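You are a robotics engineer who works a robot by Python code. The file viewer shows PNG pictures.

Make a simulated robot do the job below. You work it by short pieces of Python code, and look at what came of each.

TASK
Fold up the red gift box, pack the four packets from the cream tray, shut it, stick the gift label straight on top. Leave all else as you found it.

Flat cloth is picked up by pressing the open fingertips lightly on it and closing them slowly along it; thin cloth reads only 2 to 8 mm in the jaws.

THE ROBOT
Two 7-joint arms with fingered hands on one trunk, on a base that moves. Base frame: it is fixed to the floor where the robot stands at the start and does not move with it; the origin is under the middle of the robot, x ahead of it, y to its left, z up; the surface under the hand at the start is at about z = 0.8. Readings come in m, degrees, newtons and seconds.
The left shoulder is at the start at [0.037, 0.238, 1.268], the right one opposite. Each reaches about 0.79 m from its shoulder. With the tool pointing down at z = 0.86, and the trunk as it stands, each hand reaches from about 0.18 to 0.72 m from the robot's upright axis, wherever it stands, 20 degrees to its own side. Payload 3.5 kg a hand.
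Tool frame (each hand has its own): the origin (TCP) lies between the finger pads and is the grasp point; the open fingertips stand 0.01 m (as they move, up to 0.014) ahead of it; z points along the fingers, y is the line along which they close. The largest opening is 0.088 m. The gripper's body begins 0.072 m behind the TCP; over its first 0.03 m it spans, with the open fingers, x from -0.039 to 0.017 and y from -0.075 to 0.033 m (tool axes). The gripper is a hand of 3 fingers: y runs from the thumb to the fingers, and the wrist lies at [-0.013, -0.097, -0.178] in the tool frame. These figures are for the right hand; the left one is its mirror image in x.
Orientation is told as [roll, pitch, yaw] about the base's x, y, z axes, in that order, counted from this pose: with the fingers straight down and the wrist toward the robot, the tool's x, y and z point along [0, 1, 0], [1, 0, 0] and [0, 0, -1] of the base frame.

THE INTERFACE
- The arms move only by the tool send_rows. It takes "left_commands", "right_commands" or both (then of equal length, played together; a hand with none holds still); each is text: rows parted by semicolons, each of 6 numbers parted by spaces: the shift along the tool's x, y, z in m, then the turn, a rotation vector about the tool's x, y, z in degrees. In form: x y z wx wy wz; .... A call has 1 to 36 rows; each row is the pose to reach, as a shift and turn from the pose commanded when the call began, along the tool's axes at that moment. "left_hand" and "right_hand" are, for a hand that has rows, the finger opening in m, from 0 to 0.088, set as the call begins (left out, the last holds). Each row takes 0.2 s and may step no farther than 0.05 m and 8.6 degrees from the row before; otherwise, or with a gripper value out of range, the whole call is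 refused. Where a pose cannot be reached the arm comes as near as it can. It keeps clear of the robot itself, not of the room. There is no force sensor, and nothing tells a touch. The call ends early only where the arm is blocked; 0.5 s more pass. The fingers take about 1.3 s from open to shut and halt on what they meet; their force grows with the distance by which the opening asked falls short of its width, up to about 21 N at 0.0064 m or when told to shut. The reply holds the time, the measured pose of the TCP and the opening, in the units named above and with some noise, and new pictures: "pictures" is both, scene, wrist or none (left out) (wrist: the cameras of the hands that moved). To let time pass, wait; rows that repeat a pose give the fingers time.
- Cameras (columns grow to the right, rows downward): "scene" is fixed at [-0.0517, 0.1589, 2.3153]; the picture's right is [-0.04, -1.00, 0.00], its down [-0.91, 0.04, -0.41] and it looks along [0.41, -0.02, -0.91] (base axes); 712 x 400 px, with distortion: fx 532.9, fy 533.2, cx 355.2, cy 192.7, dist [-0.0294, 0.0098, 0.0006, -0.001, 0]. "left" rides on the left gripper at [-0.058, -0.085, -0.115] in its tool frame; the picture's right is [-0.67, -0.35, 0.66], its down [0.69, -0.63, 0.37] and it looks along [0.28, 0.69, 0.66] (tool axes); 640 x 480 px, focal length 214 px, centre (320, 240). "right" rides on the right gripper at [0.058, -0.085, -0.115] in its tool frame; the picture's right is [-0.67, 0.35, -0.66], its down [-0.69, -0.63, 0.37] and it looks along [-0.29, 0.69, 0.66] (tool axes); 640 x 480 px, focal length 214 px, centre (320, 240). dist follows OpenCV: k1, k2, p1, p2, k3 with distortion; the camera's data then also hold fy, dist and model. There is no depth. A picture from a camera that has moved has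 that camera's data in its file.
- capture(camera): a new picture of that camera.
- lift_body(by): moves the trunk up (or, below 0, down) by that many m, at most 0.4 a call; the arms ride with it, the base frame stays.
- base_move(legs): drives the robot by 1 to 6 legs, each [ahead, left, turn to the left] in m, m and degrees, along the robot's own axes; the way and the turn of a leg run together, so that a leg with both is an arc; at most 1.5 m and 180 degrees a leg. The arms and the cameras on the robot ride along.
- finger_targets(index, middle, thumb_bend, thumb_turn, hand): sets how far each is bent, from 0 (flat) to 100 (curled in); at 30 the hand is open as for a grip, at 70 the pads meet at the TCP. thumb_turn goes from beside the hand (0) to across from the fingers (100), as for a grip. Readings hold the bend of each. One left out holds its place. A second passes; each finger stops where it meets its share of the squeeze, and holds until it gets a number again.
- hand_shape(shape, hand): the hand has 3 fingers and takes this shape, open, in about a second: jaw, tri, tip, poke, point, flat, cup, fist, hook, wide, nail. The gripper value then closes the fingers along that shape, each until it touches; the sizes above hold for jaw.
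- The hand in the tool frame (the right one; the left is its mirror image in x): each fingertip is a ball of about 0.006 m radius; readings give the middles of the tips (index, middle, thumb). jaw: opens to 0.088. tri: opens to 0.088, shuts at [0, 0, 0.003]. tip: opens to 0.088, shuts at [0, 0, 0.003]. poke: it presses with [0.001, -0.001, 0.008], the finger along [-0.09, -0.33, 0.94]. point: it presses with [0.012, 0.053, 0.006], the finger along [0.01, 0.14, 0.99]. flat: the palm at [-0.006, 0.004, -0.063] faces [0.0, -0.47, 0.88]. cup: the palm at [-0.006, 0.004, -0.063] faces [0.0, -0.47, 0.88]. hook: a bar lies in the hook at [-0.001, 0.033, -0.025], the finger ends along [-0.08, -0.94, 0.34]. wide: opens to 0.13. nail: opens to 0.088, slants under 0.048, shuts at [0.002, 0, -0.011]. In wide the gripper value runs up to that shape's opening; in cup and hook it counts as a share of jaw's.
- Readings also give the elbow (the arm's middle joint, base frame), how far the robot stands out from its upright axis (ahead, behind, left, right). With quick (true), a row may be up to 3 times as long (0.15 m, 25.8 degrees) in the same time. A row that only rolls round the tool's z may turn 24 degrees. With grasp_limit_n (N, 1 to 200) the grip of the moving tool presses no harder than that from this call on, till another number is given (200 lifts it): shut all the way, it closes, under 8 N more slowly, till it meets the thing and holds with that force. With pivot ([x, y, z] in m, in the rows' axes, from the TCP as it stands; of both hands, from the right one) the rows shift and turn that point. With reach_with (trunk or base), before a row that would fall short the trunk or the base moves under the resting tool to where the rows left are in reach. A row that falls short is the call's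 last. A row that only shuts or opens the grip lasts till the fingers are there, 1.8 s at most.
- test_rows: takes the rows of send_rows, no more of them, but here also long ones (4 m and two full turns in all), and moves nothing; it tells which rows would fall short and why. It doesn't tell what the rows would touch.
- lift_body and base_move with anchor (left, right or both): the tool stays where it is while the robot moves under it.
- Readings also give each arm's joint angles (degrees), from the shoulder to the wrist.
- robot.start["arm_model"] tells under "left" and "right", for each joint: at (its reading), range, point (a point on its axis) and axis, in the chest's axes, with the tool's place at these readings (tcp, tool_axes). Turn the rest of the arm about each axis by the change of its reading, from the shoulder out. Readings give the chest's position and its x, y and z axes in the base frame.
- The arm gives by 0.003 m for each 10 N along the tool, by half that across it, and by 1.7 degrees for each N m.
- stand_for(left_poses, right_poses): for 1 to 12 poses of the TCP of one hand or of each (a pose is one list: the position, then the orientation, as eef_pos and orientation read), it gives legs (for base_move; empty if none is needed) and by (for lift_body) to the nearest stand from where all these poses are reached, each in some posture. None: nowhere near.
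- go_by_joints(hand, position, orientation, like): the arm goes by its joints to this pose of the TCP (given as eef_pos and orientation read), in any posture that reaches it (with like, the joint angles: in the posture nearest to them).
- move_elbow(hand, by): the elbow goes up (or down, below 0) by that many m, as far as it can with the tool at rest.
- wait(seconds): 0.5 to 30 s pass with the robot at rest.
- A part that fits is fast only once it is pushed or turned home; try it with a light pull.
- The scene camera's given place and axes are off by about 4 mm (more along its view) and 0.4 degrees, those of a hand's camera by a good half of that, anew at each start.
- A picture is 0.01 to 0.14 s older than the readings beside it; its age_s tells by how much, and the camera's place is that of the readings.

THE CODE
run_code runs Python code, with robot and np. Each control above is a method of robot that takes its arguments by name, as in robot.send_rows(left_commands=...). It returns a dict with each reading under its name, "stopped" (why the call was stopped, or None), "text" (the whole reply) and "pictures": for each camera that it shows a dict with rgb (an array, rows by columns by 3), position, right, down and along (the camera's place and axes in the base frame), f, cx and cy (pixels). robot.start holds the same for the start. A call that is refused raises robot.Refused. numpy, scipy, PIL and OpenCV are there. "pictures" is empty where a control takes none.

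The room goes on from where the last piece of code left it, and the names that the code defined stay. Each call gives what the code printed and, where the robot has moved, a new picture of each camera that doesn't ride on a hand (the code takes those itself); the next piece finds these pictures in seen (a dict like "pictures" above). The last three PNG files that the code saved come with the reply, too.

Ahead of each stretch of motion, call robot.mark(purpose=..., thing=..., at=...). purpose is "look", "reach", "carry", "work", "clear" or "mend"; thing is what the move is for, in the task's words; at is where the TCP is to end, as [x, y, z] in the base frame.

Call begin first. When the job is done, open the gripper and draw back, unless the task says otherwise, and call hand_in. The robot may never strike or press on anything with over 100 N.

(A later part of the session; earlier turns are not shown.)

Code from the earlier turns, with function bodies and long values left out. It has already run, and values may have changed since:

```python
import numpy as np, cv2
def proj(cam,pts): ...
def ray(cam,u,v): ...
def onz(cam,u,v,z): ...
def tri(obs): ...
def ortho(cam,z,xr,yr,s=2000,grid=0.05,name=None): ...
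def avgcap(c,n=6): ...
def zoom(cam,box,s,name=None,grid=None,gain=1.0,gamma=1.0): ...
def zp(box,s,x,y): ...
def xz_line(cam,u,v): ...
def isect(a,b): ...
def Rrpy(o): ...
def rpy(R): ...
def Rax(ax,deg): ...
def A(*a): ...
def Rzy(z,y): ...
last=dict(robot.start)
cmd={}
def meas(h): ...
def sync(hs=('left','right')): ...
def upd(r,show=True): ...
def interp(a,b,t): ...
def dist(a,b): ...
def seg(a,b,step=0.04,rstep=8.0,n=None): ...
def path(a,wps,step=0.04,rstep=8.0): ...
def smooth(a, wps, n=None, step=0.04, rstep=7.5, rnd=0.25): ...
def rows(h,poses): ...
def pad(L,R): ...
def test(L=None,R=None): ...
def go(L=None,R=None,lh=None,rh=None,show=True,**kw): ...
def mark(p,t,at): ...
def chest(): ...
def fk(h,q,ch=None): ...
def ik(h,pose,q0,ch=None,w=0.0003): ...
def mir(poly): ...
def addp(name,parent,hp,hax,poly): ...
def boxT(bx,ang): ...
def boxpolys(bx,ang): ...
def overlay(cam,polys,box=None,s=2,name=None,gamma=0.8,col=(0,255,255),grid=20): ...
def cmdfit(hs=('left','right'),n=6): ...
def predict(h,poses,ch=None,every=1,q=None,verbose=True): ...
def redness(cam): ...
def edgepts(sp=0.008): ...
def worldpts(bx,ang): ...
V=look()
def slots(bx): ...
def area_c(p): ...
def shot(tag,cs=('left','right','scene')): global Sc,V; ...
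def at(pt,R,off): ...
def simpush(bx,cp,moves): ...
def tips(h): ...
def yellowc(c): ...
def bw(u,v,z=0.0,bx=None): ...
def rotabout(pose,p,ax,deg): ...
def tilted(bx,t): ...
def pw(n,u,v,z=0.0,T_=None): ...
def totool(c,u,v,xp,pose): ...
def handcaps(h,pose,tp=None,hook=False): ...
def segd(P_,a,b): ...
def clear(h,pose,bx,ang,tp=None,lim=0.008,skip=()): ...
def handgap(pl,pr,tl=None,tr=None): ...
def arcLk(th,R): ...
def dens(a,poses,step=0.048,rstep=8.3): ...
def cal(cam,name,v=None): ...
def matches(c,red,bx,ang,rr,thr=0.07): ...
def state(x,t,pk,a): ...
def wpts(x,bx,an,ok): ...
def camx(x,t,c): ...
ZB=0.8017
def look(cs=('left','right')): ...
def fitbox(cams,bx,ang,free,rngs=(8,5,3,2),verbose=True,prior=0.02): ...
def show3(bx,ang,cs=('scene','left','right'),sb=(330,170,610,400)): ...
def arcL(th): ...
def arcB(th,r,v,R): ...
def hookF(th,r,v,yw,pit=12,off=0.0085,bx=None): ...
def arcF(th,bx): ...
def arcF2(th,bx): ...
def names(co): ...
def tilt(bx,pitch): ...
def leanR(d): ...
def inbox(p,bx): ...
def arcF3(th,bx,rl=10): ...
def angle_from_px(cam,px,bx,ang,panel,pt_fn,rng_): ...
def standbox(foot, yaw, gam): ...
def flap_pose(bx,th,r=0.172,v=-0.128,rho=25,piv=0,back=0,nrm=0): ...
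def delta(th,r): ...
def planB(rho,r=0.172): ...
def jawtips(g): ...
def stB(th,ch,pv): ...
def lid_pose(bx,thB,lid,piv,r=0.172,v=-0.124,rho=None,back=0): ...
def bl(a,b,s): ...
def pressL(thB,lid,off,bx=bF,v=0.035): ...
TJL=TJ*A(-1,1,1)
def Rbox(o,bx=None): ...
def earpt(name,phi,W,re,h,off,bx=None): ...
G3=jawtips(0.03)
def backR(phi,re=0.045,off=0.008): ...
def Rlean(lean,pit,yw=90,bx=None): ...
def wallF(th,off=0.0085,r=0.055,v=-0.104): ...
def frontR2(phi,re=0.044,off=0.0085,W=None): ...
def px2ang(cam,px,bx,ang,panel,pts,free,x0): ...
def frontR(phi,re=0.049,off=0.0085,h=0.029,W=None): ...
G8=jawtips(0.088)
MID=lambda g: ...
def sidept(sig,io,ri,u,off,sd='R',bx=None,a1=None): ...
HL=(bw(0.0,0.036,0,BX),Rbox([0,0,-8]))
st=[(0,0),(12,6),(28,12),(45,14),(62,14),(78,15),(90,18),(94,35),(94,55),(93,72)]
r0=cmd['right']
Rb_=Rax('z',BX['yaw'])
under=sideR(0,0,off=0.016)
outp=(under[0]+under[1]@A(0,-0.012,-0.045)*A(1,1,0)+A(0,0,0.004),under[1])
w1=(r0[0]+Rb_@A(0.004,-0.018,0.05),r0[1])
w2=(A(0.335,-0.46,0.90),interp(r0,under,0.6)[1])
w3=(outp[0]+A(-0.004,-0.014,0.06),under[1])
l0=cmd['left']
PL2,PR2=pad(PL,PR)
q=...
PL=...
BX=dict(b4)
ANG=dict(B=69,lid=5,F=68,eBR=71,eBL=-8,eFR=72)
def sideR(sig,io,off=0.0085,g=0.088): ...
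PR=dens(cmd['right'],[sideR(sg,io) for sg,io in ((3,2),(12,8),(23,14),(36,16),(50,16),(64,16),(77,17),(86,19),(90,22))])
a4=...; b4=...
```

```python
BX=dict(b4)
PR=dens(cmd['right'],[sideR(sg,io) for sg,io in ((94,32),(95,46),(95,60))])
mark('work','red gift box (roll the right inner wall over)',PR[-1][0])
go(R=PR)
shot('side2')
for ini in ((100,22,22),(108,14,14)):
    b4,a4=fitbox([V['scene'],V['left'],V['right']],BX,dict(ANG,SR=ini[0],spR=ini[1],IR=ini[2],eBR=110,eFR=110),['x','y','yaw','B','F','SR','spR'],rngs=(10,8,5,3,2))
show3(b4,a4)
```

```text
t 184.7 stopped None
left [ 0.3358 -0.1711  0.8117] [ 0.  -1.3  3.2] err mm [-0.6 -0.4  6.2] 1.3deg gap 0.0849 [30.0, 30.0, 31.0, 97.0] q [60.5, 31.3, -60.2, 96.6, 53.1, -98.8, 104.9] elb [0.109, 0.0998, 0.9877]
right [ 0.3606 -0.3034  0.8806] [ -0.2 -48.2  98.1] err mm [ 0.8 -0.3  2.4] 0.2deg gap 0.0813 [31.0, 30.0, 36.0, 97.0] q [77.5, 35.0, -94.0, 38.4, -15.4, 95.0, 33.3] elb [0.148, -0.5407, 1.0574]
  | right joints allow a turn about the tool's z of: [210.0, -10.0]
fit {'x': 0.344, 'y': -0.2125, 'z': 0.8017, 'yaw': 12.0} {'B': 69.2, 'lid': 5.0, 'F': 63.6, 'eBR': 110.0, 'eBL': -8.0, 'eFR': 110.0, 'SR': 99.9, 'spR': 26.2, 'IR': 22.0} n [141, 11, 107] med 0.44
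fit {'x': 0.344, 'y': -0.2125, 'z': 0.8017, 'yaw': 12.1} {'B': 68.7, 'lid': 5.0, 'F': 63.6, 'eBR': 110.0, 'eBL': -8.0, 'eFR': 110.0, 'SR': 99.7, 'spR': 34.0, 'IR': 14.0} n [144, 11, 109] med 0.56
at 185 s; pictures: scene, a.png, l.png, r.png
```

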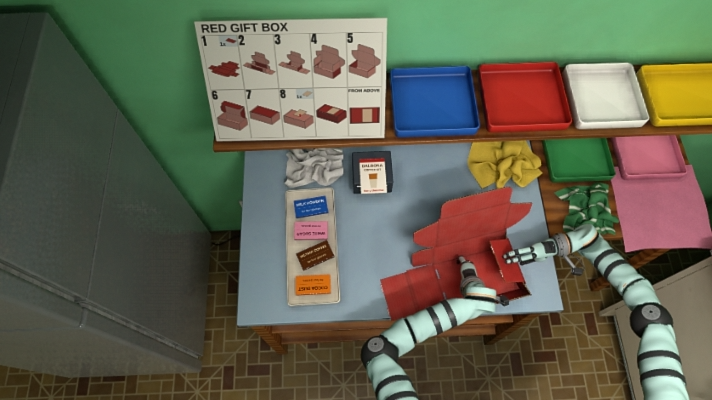

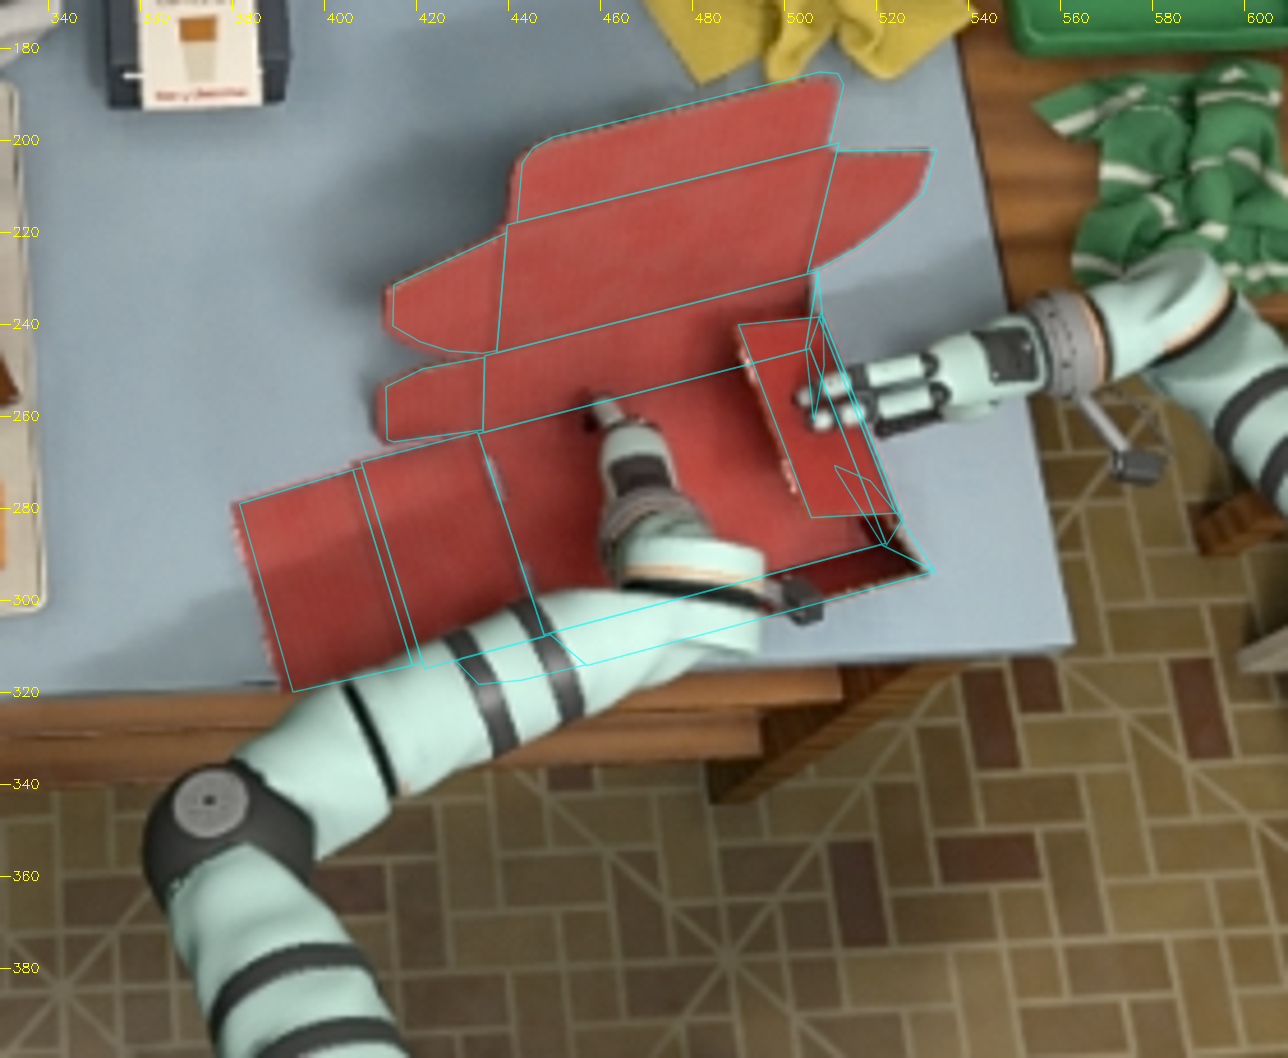

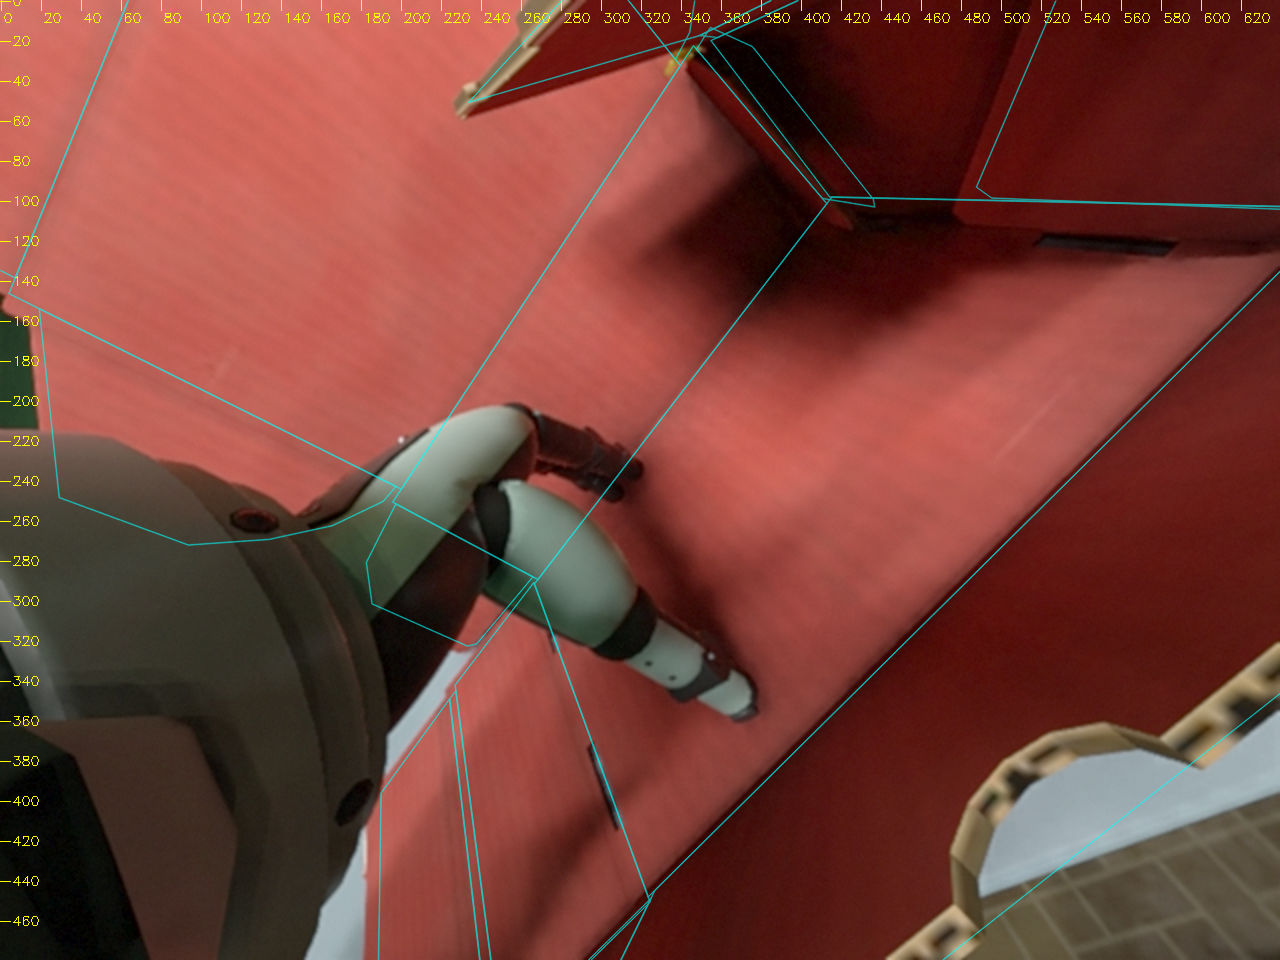

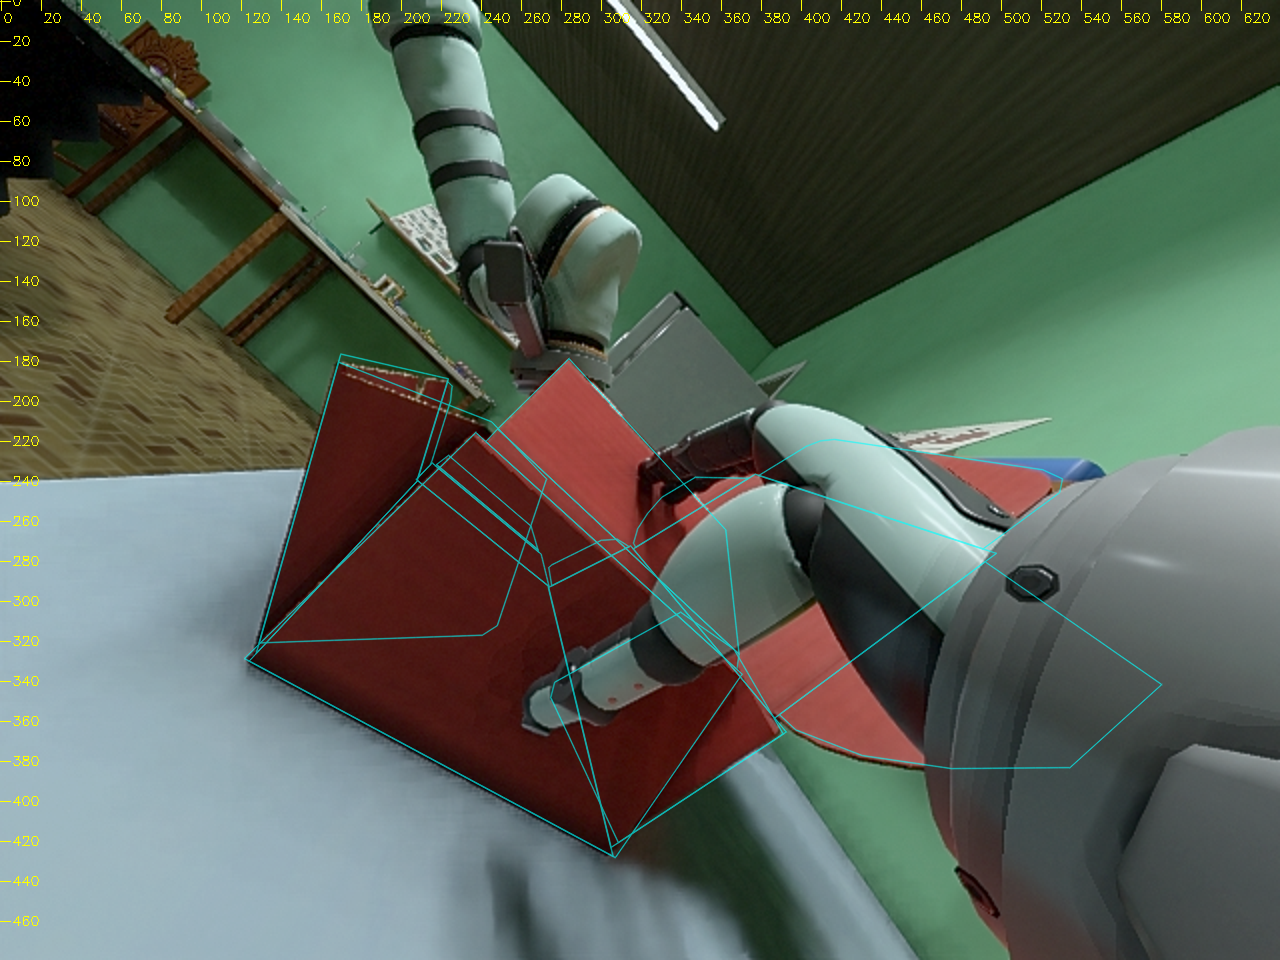

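```python
BX=dict(x=0.343,y=-0.2068,z=ZB,yaw=11.9);ANG=dict(B=69,lid=5,F=66,eBR=92,eBL=-8,eFR=92)
print(inbox(tips('right'),BX).round(4),last['right_fingertips'])
def rollR(io,ri,zt,sig=91.5,sd='R',yw=88,a1=None):
    s_=1 if sd=='L' else -1
    f_=inbox(sidept(sig,io,ri,0,0.008,sd,a1=a1),BX);t_=A(0,s_*(0.1135+0.0082-zt*np.tan(np.radians(sig-90))),zt)
    d=f_-t_;L_=np.linalg.norm(d);g=L_-0.012
    pit=-np.degrees(np.arctan2(d[2],abs(d[1])))
    Rm=Rbox([0,pit,-s_*yw]);tp=jawtips(g)*A(-s_,1,1)
    return at(bw(*t_,BX),Rm,tp[2]*A(0,1,1)+A(0.001*s_,0,0)),g,pit,tp
for io,ri,zt in((62,0.052,0.042),(75,0.051,0.039),(90,0.05,0.038),(105,0.049,0.036),(120,0.048,0.036),(135,0.047,0.036),(150,0.046,0.035),(165,0.045,0.035),(180,0.044,0.034)):
    p,g,pit,tp=rollR(io,ri,zt);an=dict(ANG,SR=91.5,spR=io/2,IR=io/2)
    print(io,p[0].round(3),'g %.3f pitch %.0f'%(g,pit),clear('right',p,BX,an,tp),'|',np.round(handgap(meas('left'),p,None,tp)[0],3),clear('left',meas('left'),BX,an,skip=('base','F','B'),lim=0.02)[-60:])
```

```text
[[-0.0051 -0.0622  0.1134]
 [ 0.0096 -0.0625  0.1144]
 [-0.0047 -0.1309  0.0409]] [[0.0048, 0.0495, 0.0036], [-0.0099, 0.0507, 0.0035], [-0.0002, -0.0502, 0.0009]]
62 [ 0.362 -0.3    0.881] g 0.079 pitch -52 thumb3/SR:0 index3/IR:1 middle3/IR:1 | 0.08 thumb3/TABLE:2 index3/TABLE:4 middle3/TABLE:4
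75 [ 0.362 -0.297  0.875] g 0.076 pitch -46 index3/IR:1 middle3/IR:1 thumb3/SR:1 | 0.072 thumb3/TABLE:2 index3/TABLE:4 middle3/TABLE:4
90 [ 0.362 -0.296  0.868] g 0.070 pitch -39 thumb3/SR:0 index3/IR:1 middle3/IR:1 | 0.066 thumb3/TABLE:2 index3/TABLE:4 middle3/TABLE:4
105 [ 0.362 -0.296  0.861] g 0.063 pitch -32 index3/IR:1 middle3/IR:1 thumb3/SR:1 | 0.065 thumb3/TABLE:2 index3/TABLE:4 middle3/TABLE:4
120 [ 0.362 -0.297  0.856] g 0.054 pitch -24 index3/IR:1 middle3/IR:1 thumb3/SR:1 | 0.069 thumb3/TABLE:2 index3/TABLE:4 middle3/TABLE:4
135 [ 0.363 -0.3    0.851] g 0.044 pitch -16 index3/IR:1 middle3/IR:1 thumb3/SR:1 | 0.074 thumb3/TABLE:2 index3/TABLE:4 middle3/TABLE:4
150 [ 0.363 -0.304  0.846] g 0.033 pitch -10 index3/IR:1 middle3/IR:1 thumb3/SR:1 | 0.078 thumb3/TABLE:2 index3/TABLE:4 middle3/TABLE:4
165 [ 0.364 -0.309  0.842] g 0.022 pitch -3 index3/IR:1 middle3/IR:1 thumb3/SR:1 | 0.081 thumb3/TABLE:2 index3/TABLE:4 middle3/TABLE:4
180 [ 0.365 -0.314  0.839] g 0.011 pitch 1 thumb3/SR:0 index3/IR:1 middle3/IR:1 middle3/eBR:3 middle2/IR:4 index3/eFR:6 middle3/SR:7 thumb3/IR:7 index3/SR:8 thumb1/SR:8 thumb1/spR:8 | 0.084 thumb3/TABLE:2 index3/TABLE:4 middle3/TABLE:4
at 185 s; pictures: none, as the robot has not moved
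```

```python
PR=dens(cmd['right'],[rollR(75,0.051,0.039,93)[0],rollR(92,0.05,0.038,92)[0]])
go(R=PR,rh=0.072)
shot('side3');V3=V
PR=dens(cmd['right'],[rollR(*a)[0] for a in ((106,0.049,0.036),(121,0.048,0.036),(136,0.047,0.036),(150,0.046,0.035))])
print(len(PR))
show3(BX,dict(ANG,SR=92,spR=46,IR=46))
```

```text
t 188.1 stopped None
left [ 0.3358 -0.171   0.8116] [ 0.  -1.2  3.1] err mm [-0.6 -0.3  6.1] 1.3deg gap 0.0811 [30.0, 30.0, 34.0, 97.0] q [60.5, 31.3, -60.2, 96.6, 53.1, -98.7, 104.8] elb [0.109, 0.0998, 0.9877]
right [ 0.3624 -0.2956  0.8691] [ -0.2 -36.9 100.2] err mm [ 0.8 -0.7  2.2] 0.2deg gap 0.0744 [37.0, 36.0, 37.0, 98.0] q [82.0, 35.0, -98.2, 41.5, -19.2, 87.5, 39.8] elb [0.1526, -0.5368, 1.0792]
  | right joints allow a turn about the tool's z of: [210.0, -10.0]
4
at 189 s; pictures: scene, a.png, l.png, r.png
```

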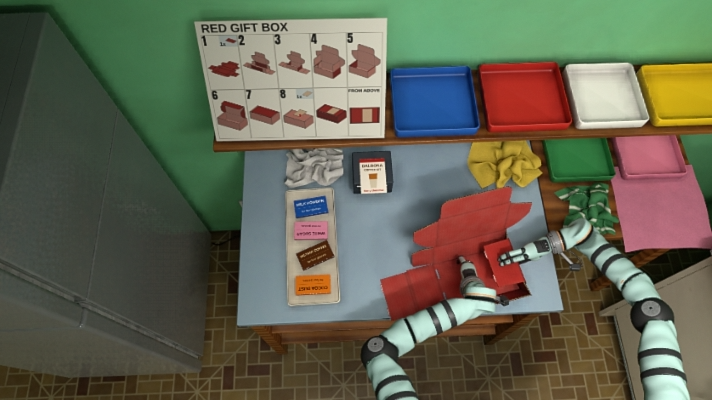

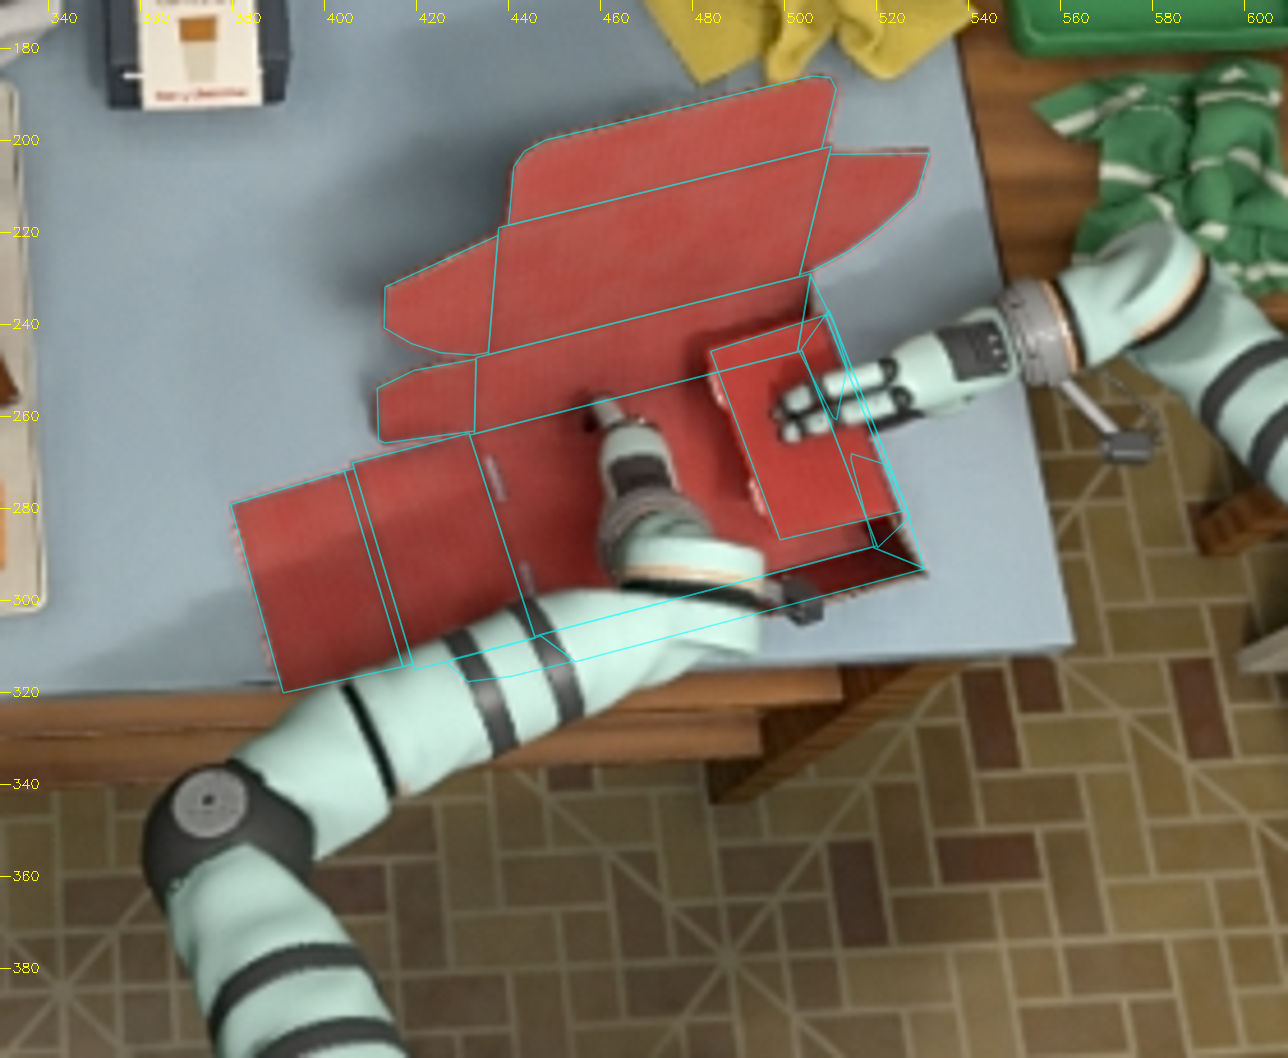

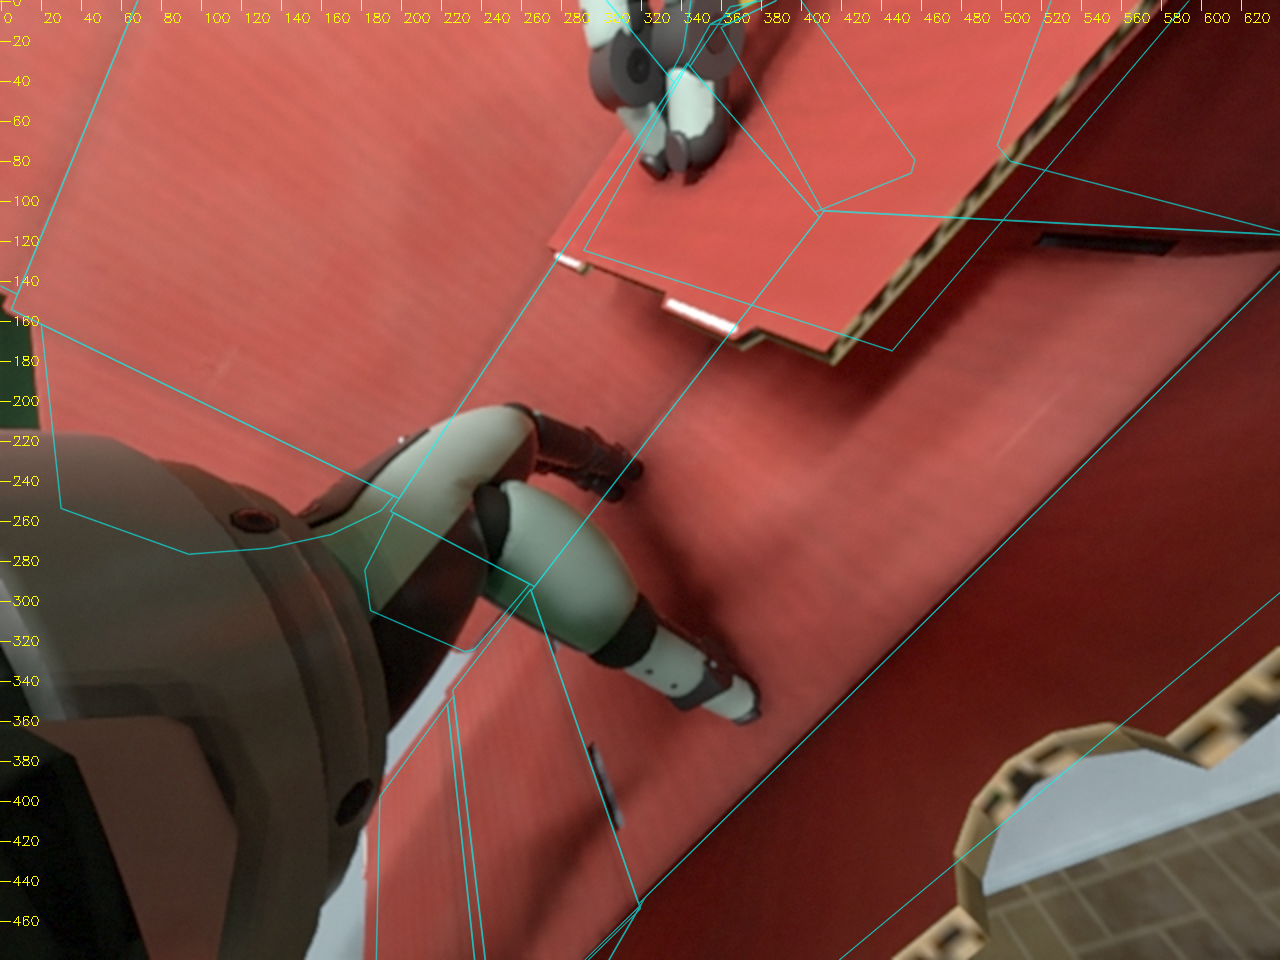

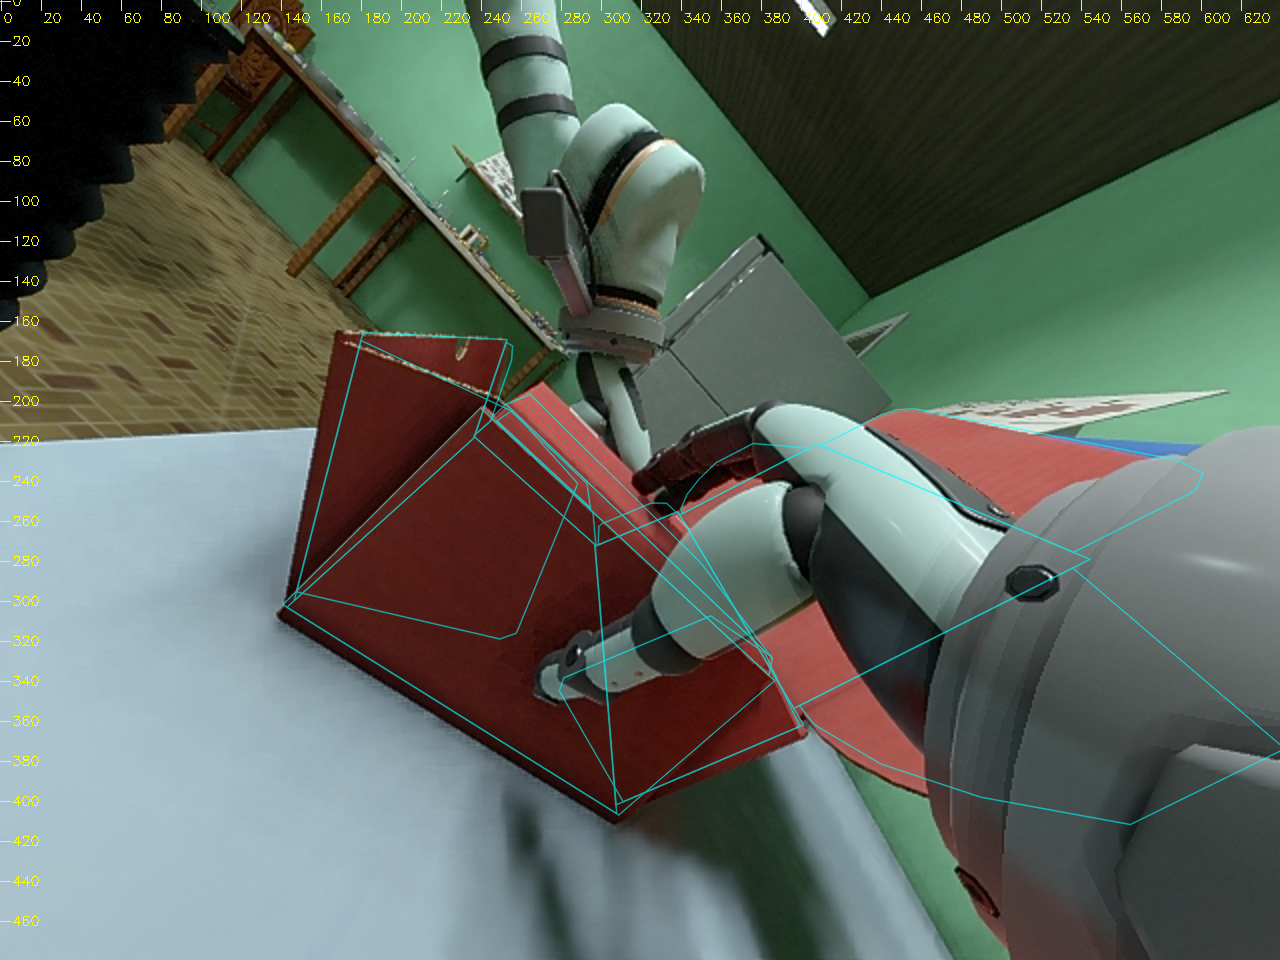

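```python
sh=Rax('z',BX['yaw'])@A(0,-0.002,0)
PR=dens(cmd['right'],[(lambda p:(p[0]+sh,p[1]))(rollR(*a)[0]) for a in ((107,0.049,0.037),(122,0.048,0.037),(137,0.047,0.037),(151,0.046,0.036))])
go(R=PR,rh=0.034)
shot('side4')
show3(BX,dict(ANG,SR=91,spR=75,IR=75))
print(inbox(tips('right'),BX).round(4))
```

```text
t 190.7 stopped None
left [ 0.3333 -0.1707  0.8118] [ 0.  -1.3  3.2] err mm [-3.1  0.   6.3] 1.3deg gap 0.0813 [30.0, 28.0, 34.0, 97.0] q [60.5, 31.2, -60.3, 95.9, 53.0, -98.1, 104.3] elb [0.1105, 0.0988, 0.9846]
right [ 0.3635 -0.3035  0.869 ] [ -0.8 -12.6  99.6] err mm [-0.2  2.7 22.8] 4.5deg gap 0.0554 [33.0, 29.0, 54.0, 100.0] q [96.1, 38.4, -112.4, 56.1, -22.0, 66.4, 58.6] elb [0.1624, -0.5339, 1.1502]
  | right joints allow a turn about the tool's z of: [200.0, -30.0]
[[-0.0036 -0.0501  0.0768]
 [ 0.0108 -0.0494  0.0793]
 [-0.0007 -0.1214  0.0598]]
at 191 s; pictures: scene, a.png, l.png, r.png
```

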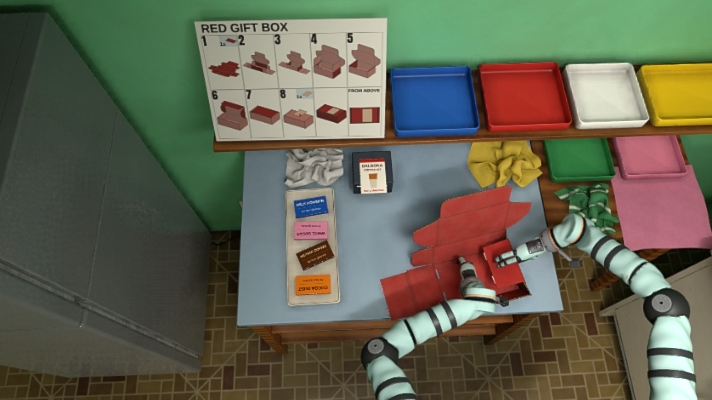

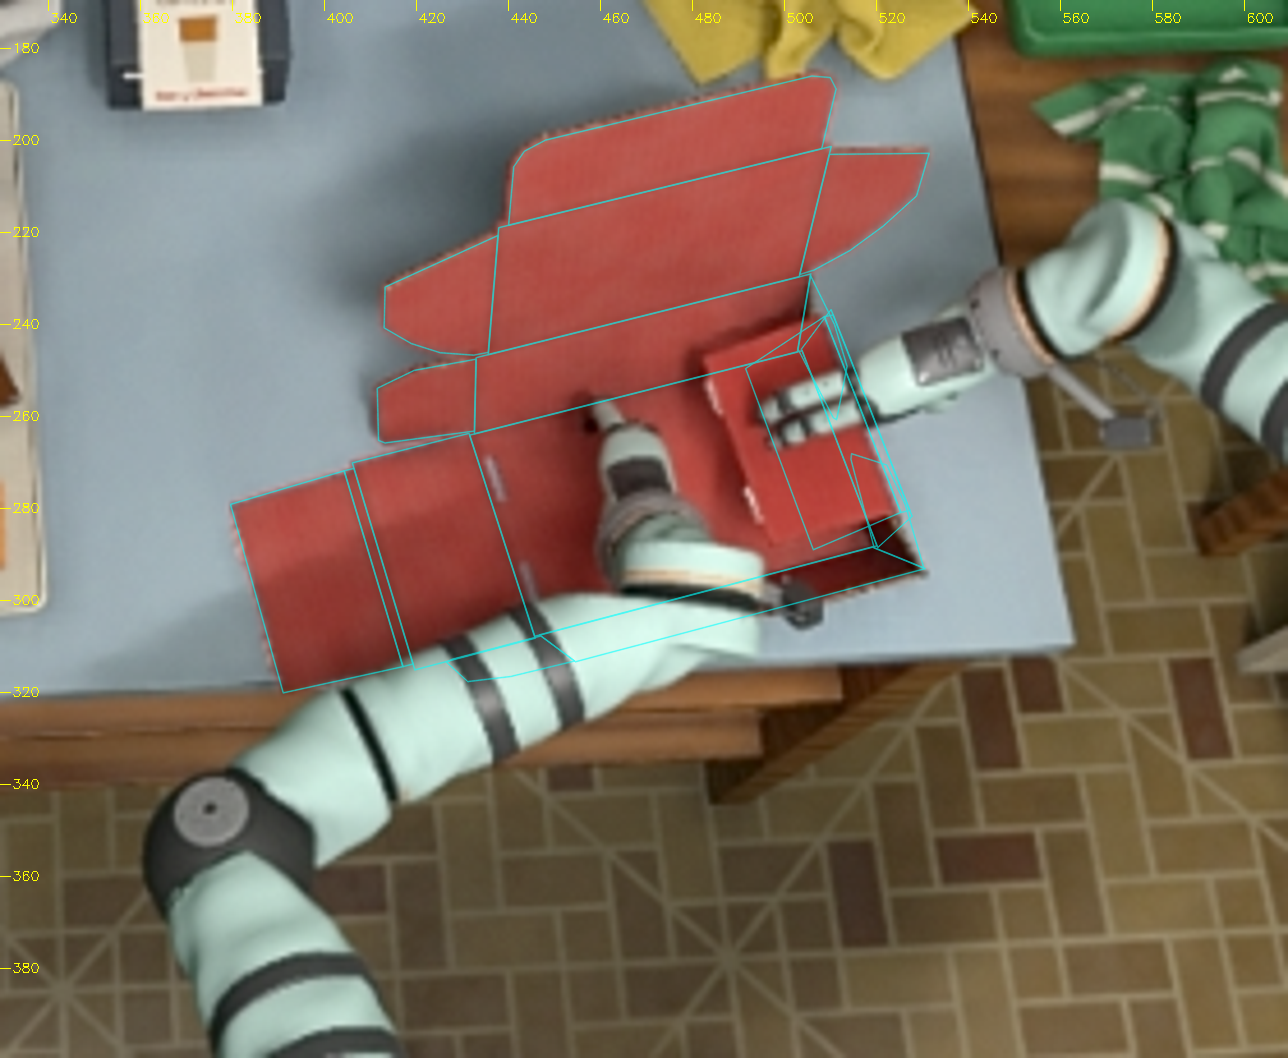

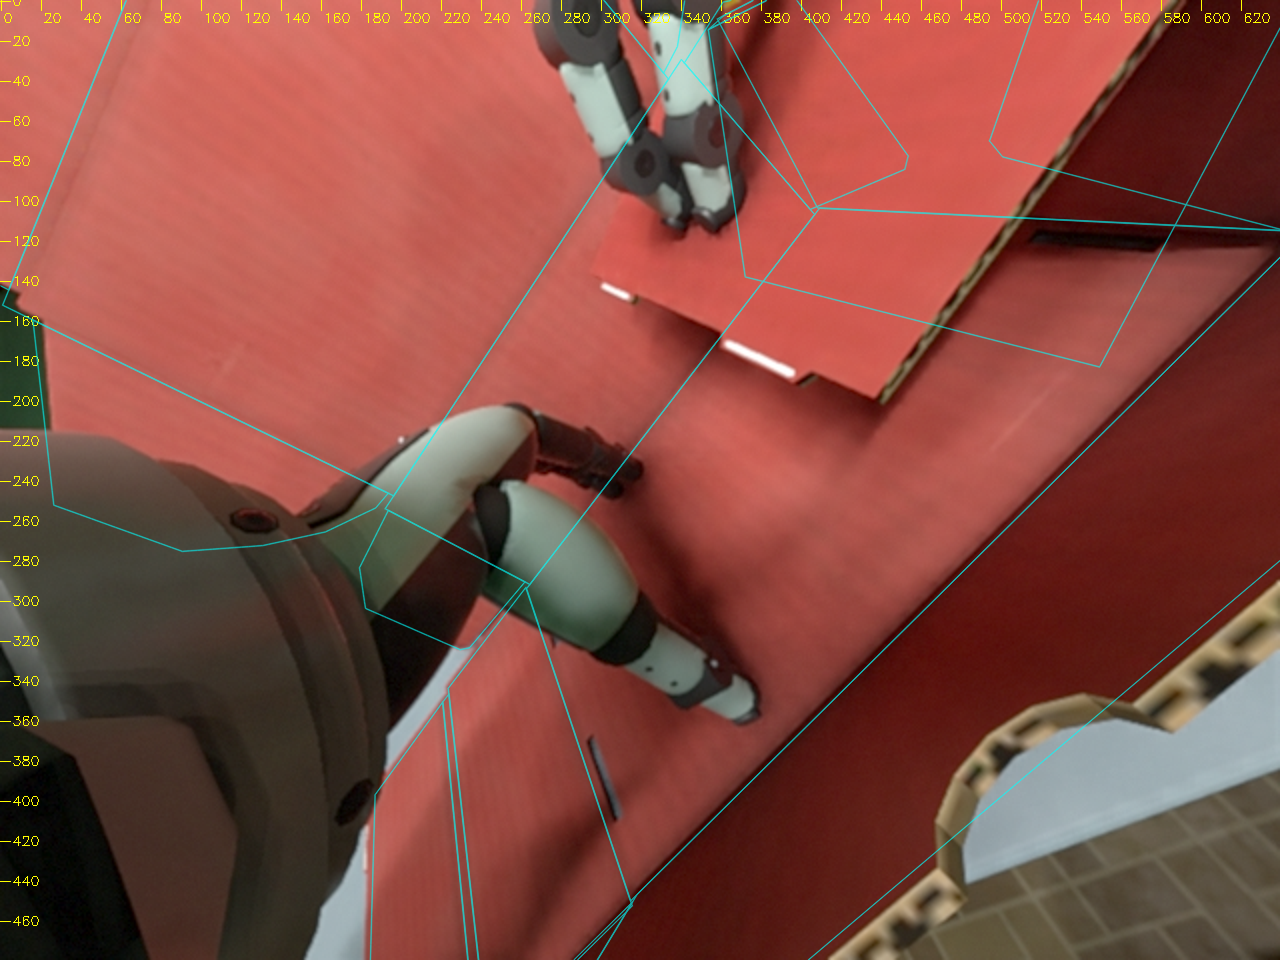

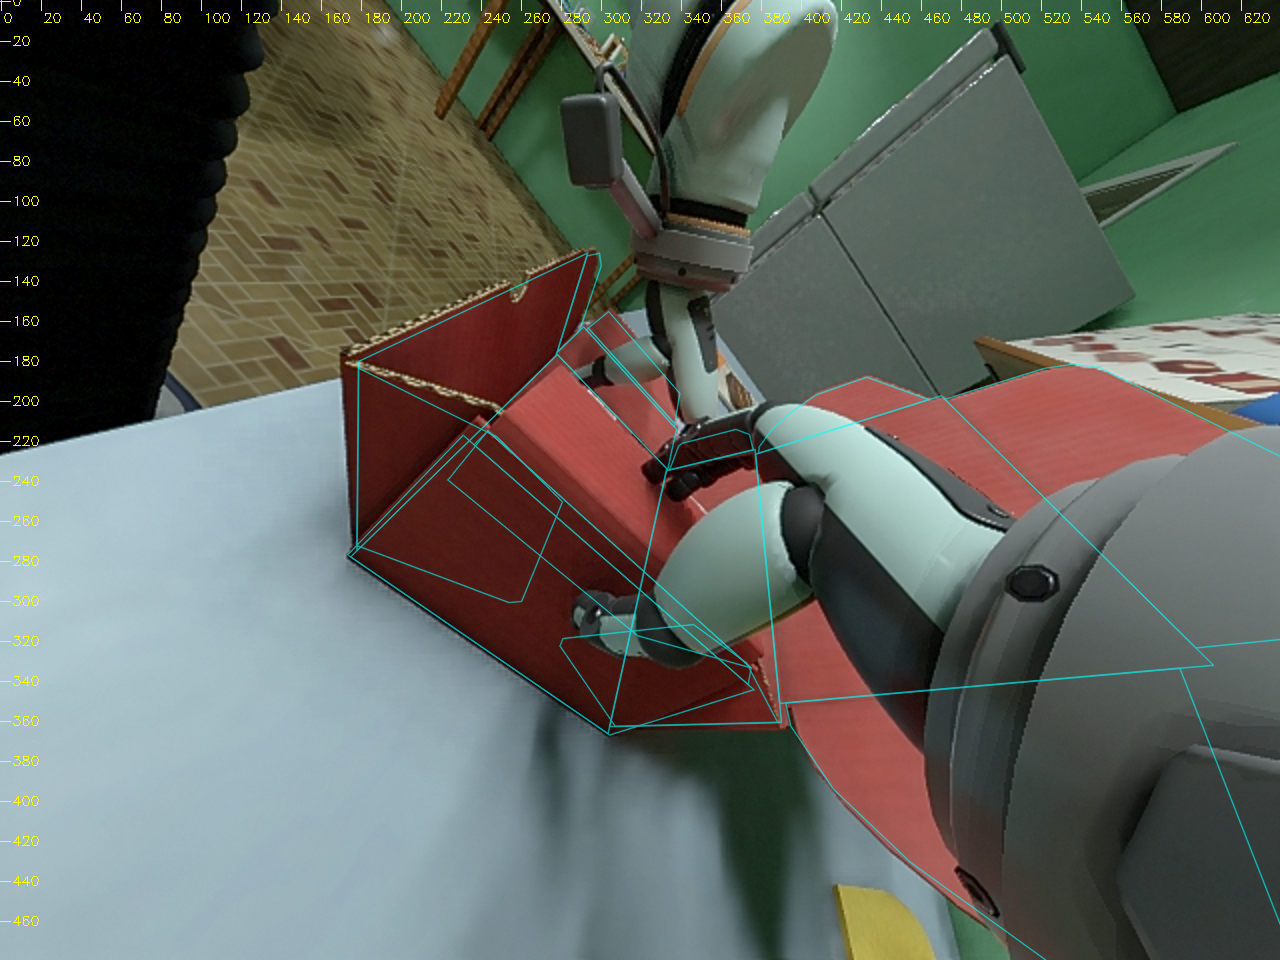

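```python
pE=rollR(88,0.05,0.040,91)[0];pE=(pE[0]+sh,pE[1])
PR=dens(cmd['right'],[(meas('right')[0]+A(0,0,-0.003),interp(cmd['right'],pE,0.3)[1]),pE])
mark('mend','red gift box (ease the jammed inner wall)',pE[0])
go(R=PR,rh=0.072)
shot('side5')
show3(None,None)
zoom(V['left'],(360,0,640,210),4.5,'l.png',20,gamma=0.5)
zoom(V['right'],(120,130,440,420),3.6,'r.png',20,gamma=0.55)
zoom(V['scene'],(460,220,560,310),11,'a.png',10,gamma=0.7)
```

```text
t 193.6 stopped None
left [ 0.3365 -0.1708  0.8105] [ 0.1 -1.4  3.6] err mm [ 0.1 -0.1  5. ] 1.4deg gap 0.0863 [30.0, 31.0, 29.0, 97.0] q [60.6, 31.2, -60.1, 96.8, 53.1, -99.6, 105.5] elb [0.1136, 0.0958, 0.9878]
right [ 0.3632 -0.298   0.87  ] [  0.  -39.2  99.9] err mm [ 0.9  0.3 -0.2] 0.1deg gap 0.0712 [37.0, 37.0, 38.0, 98.0] q [81.8, 35.0, -99.4, 40.2, -16.9, 90.1, 37.5] elb [0.1538, -0.5388, 1.0743]
  | right joints allow a turn about the tool's z of: [210.0, -10.0]
at 194 s; pictures: scene, l.png, r.png, a.png
```

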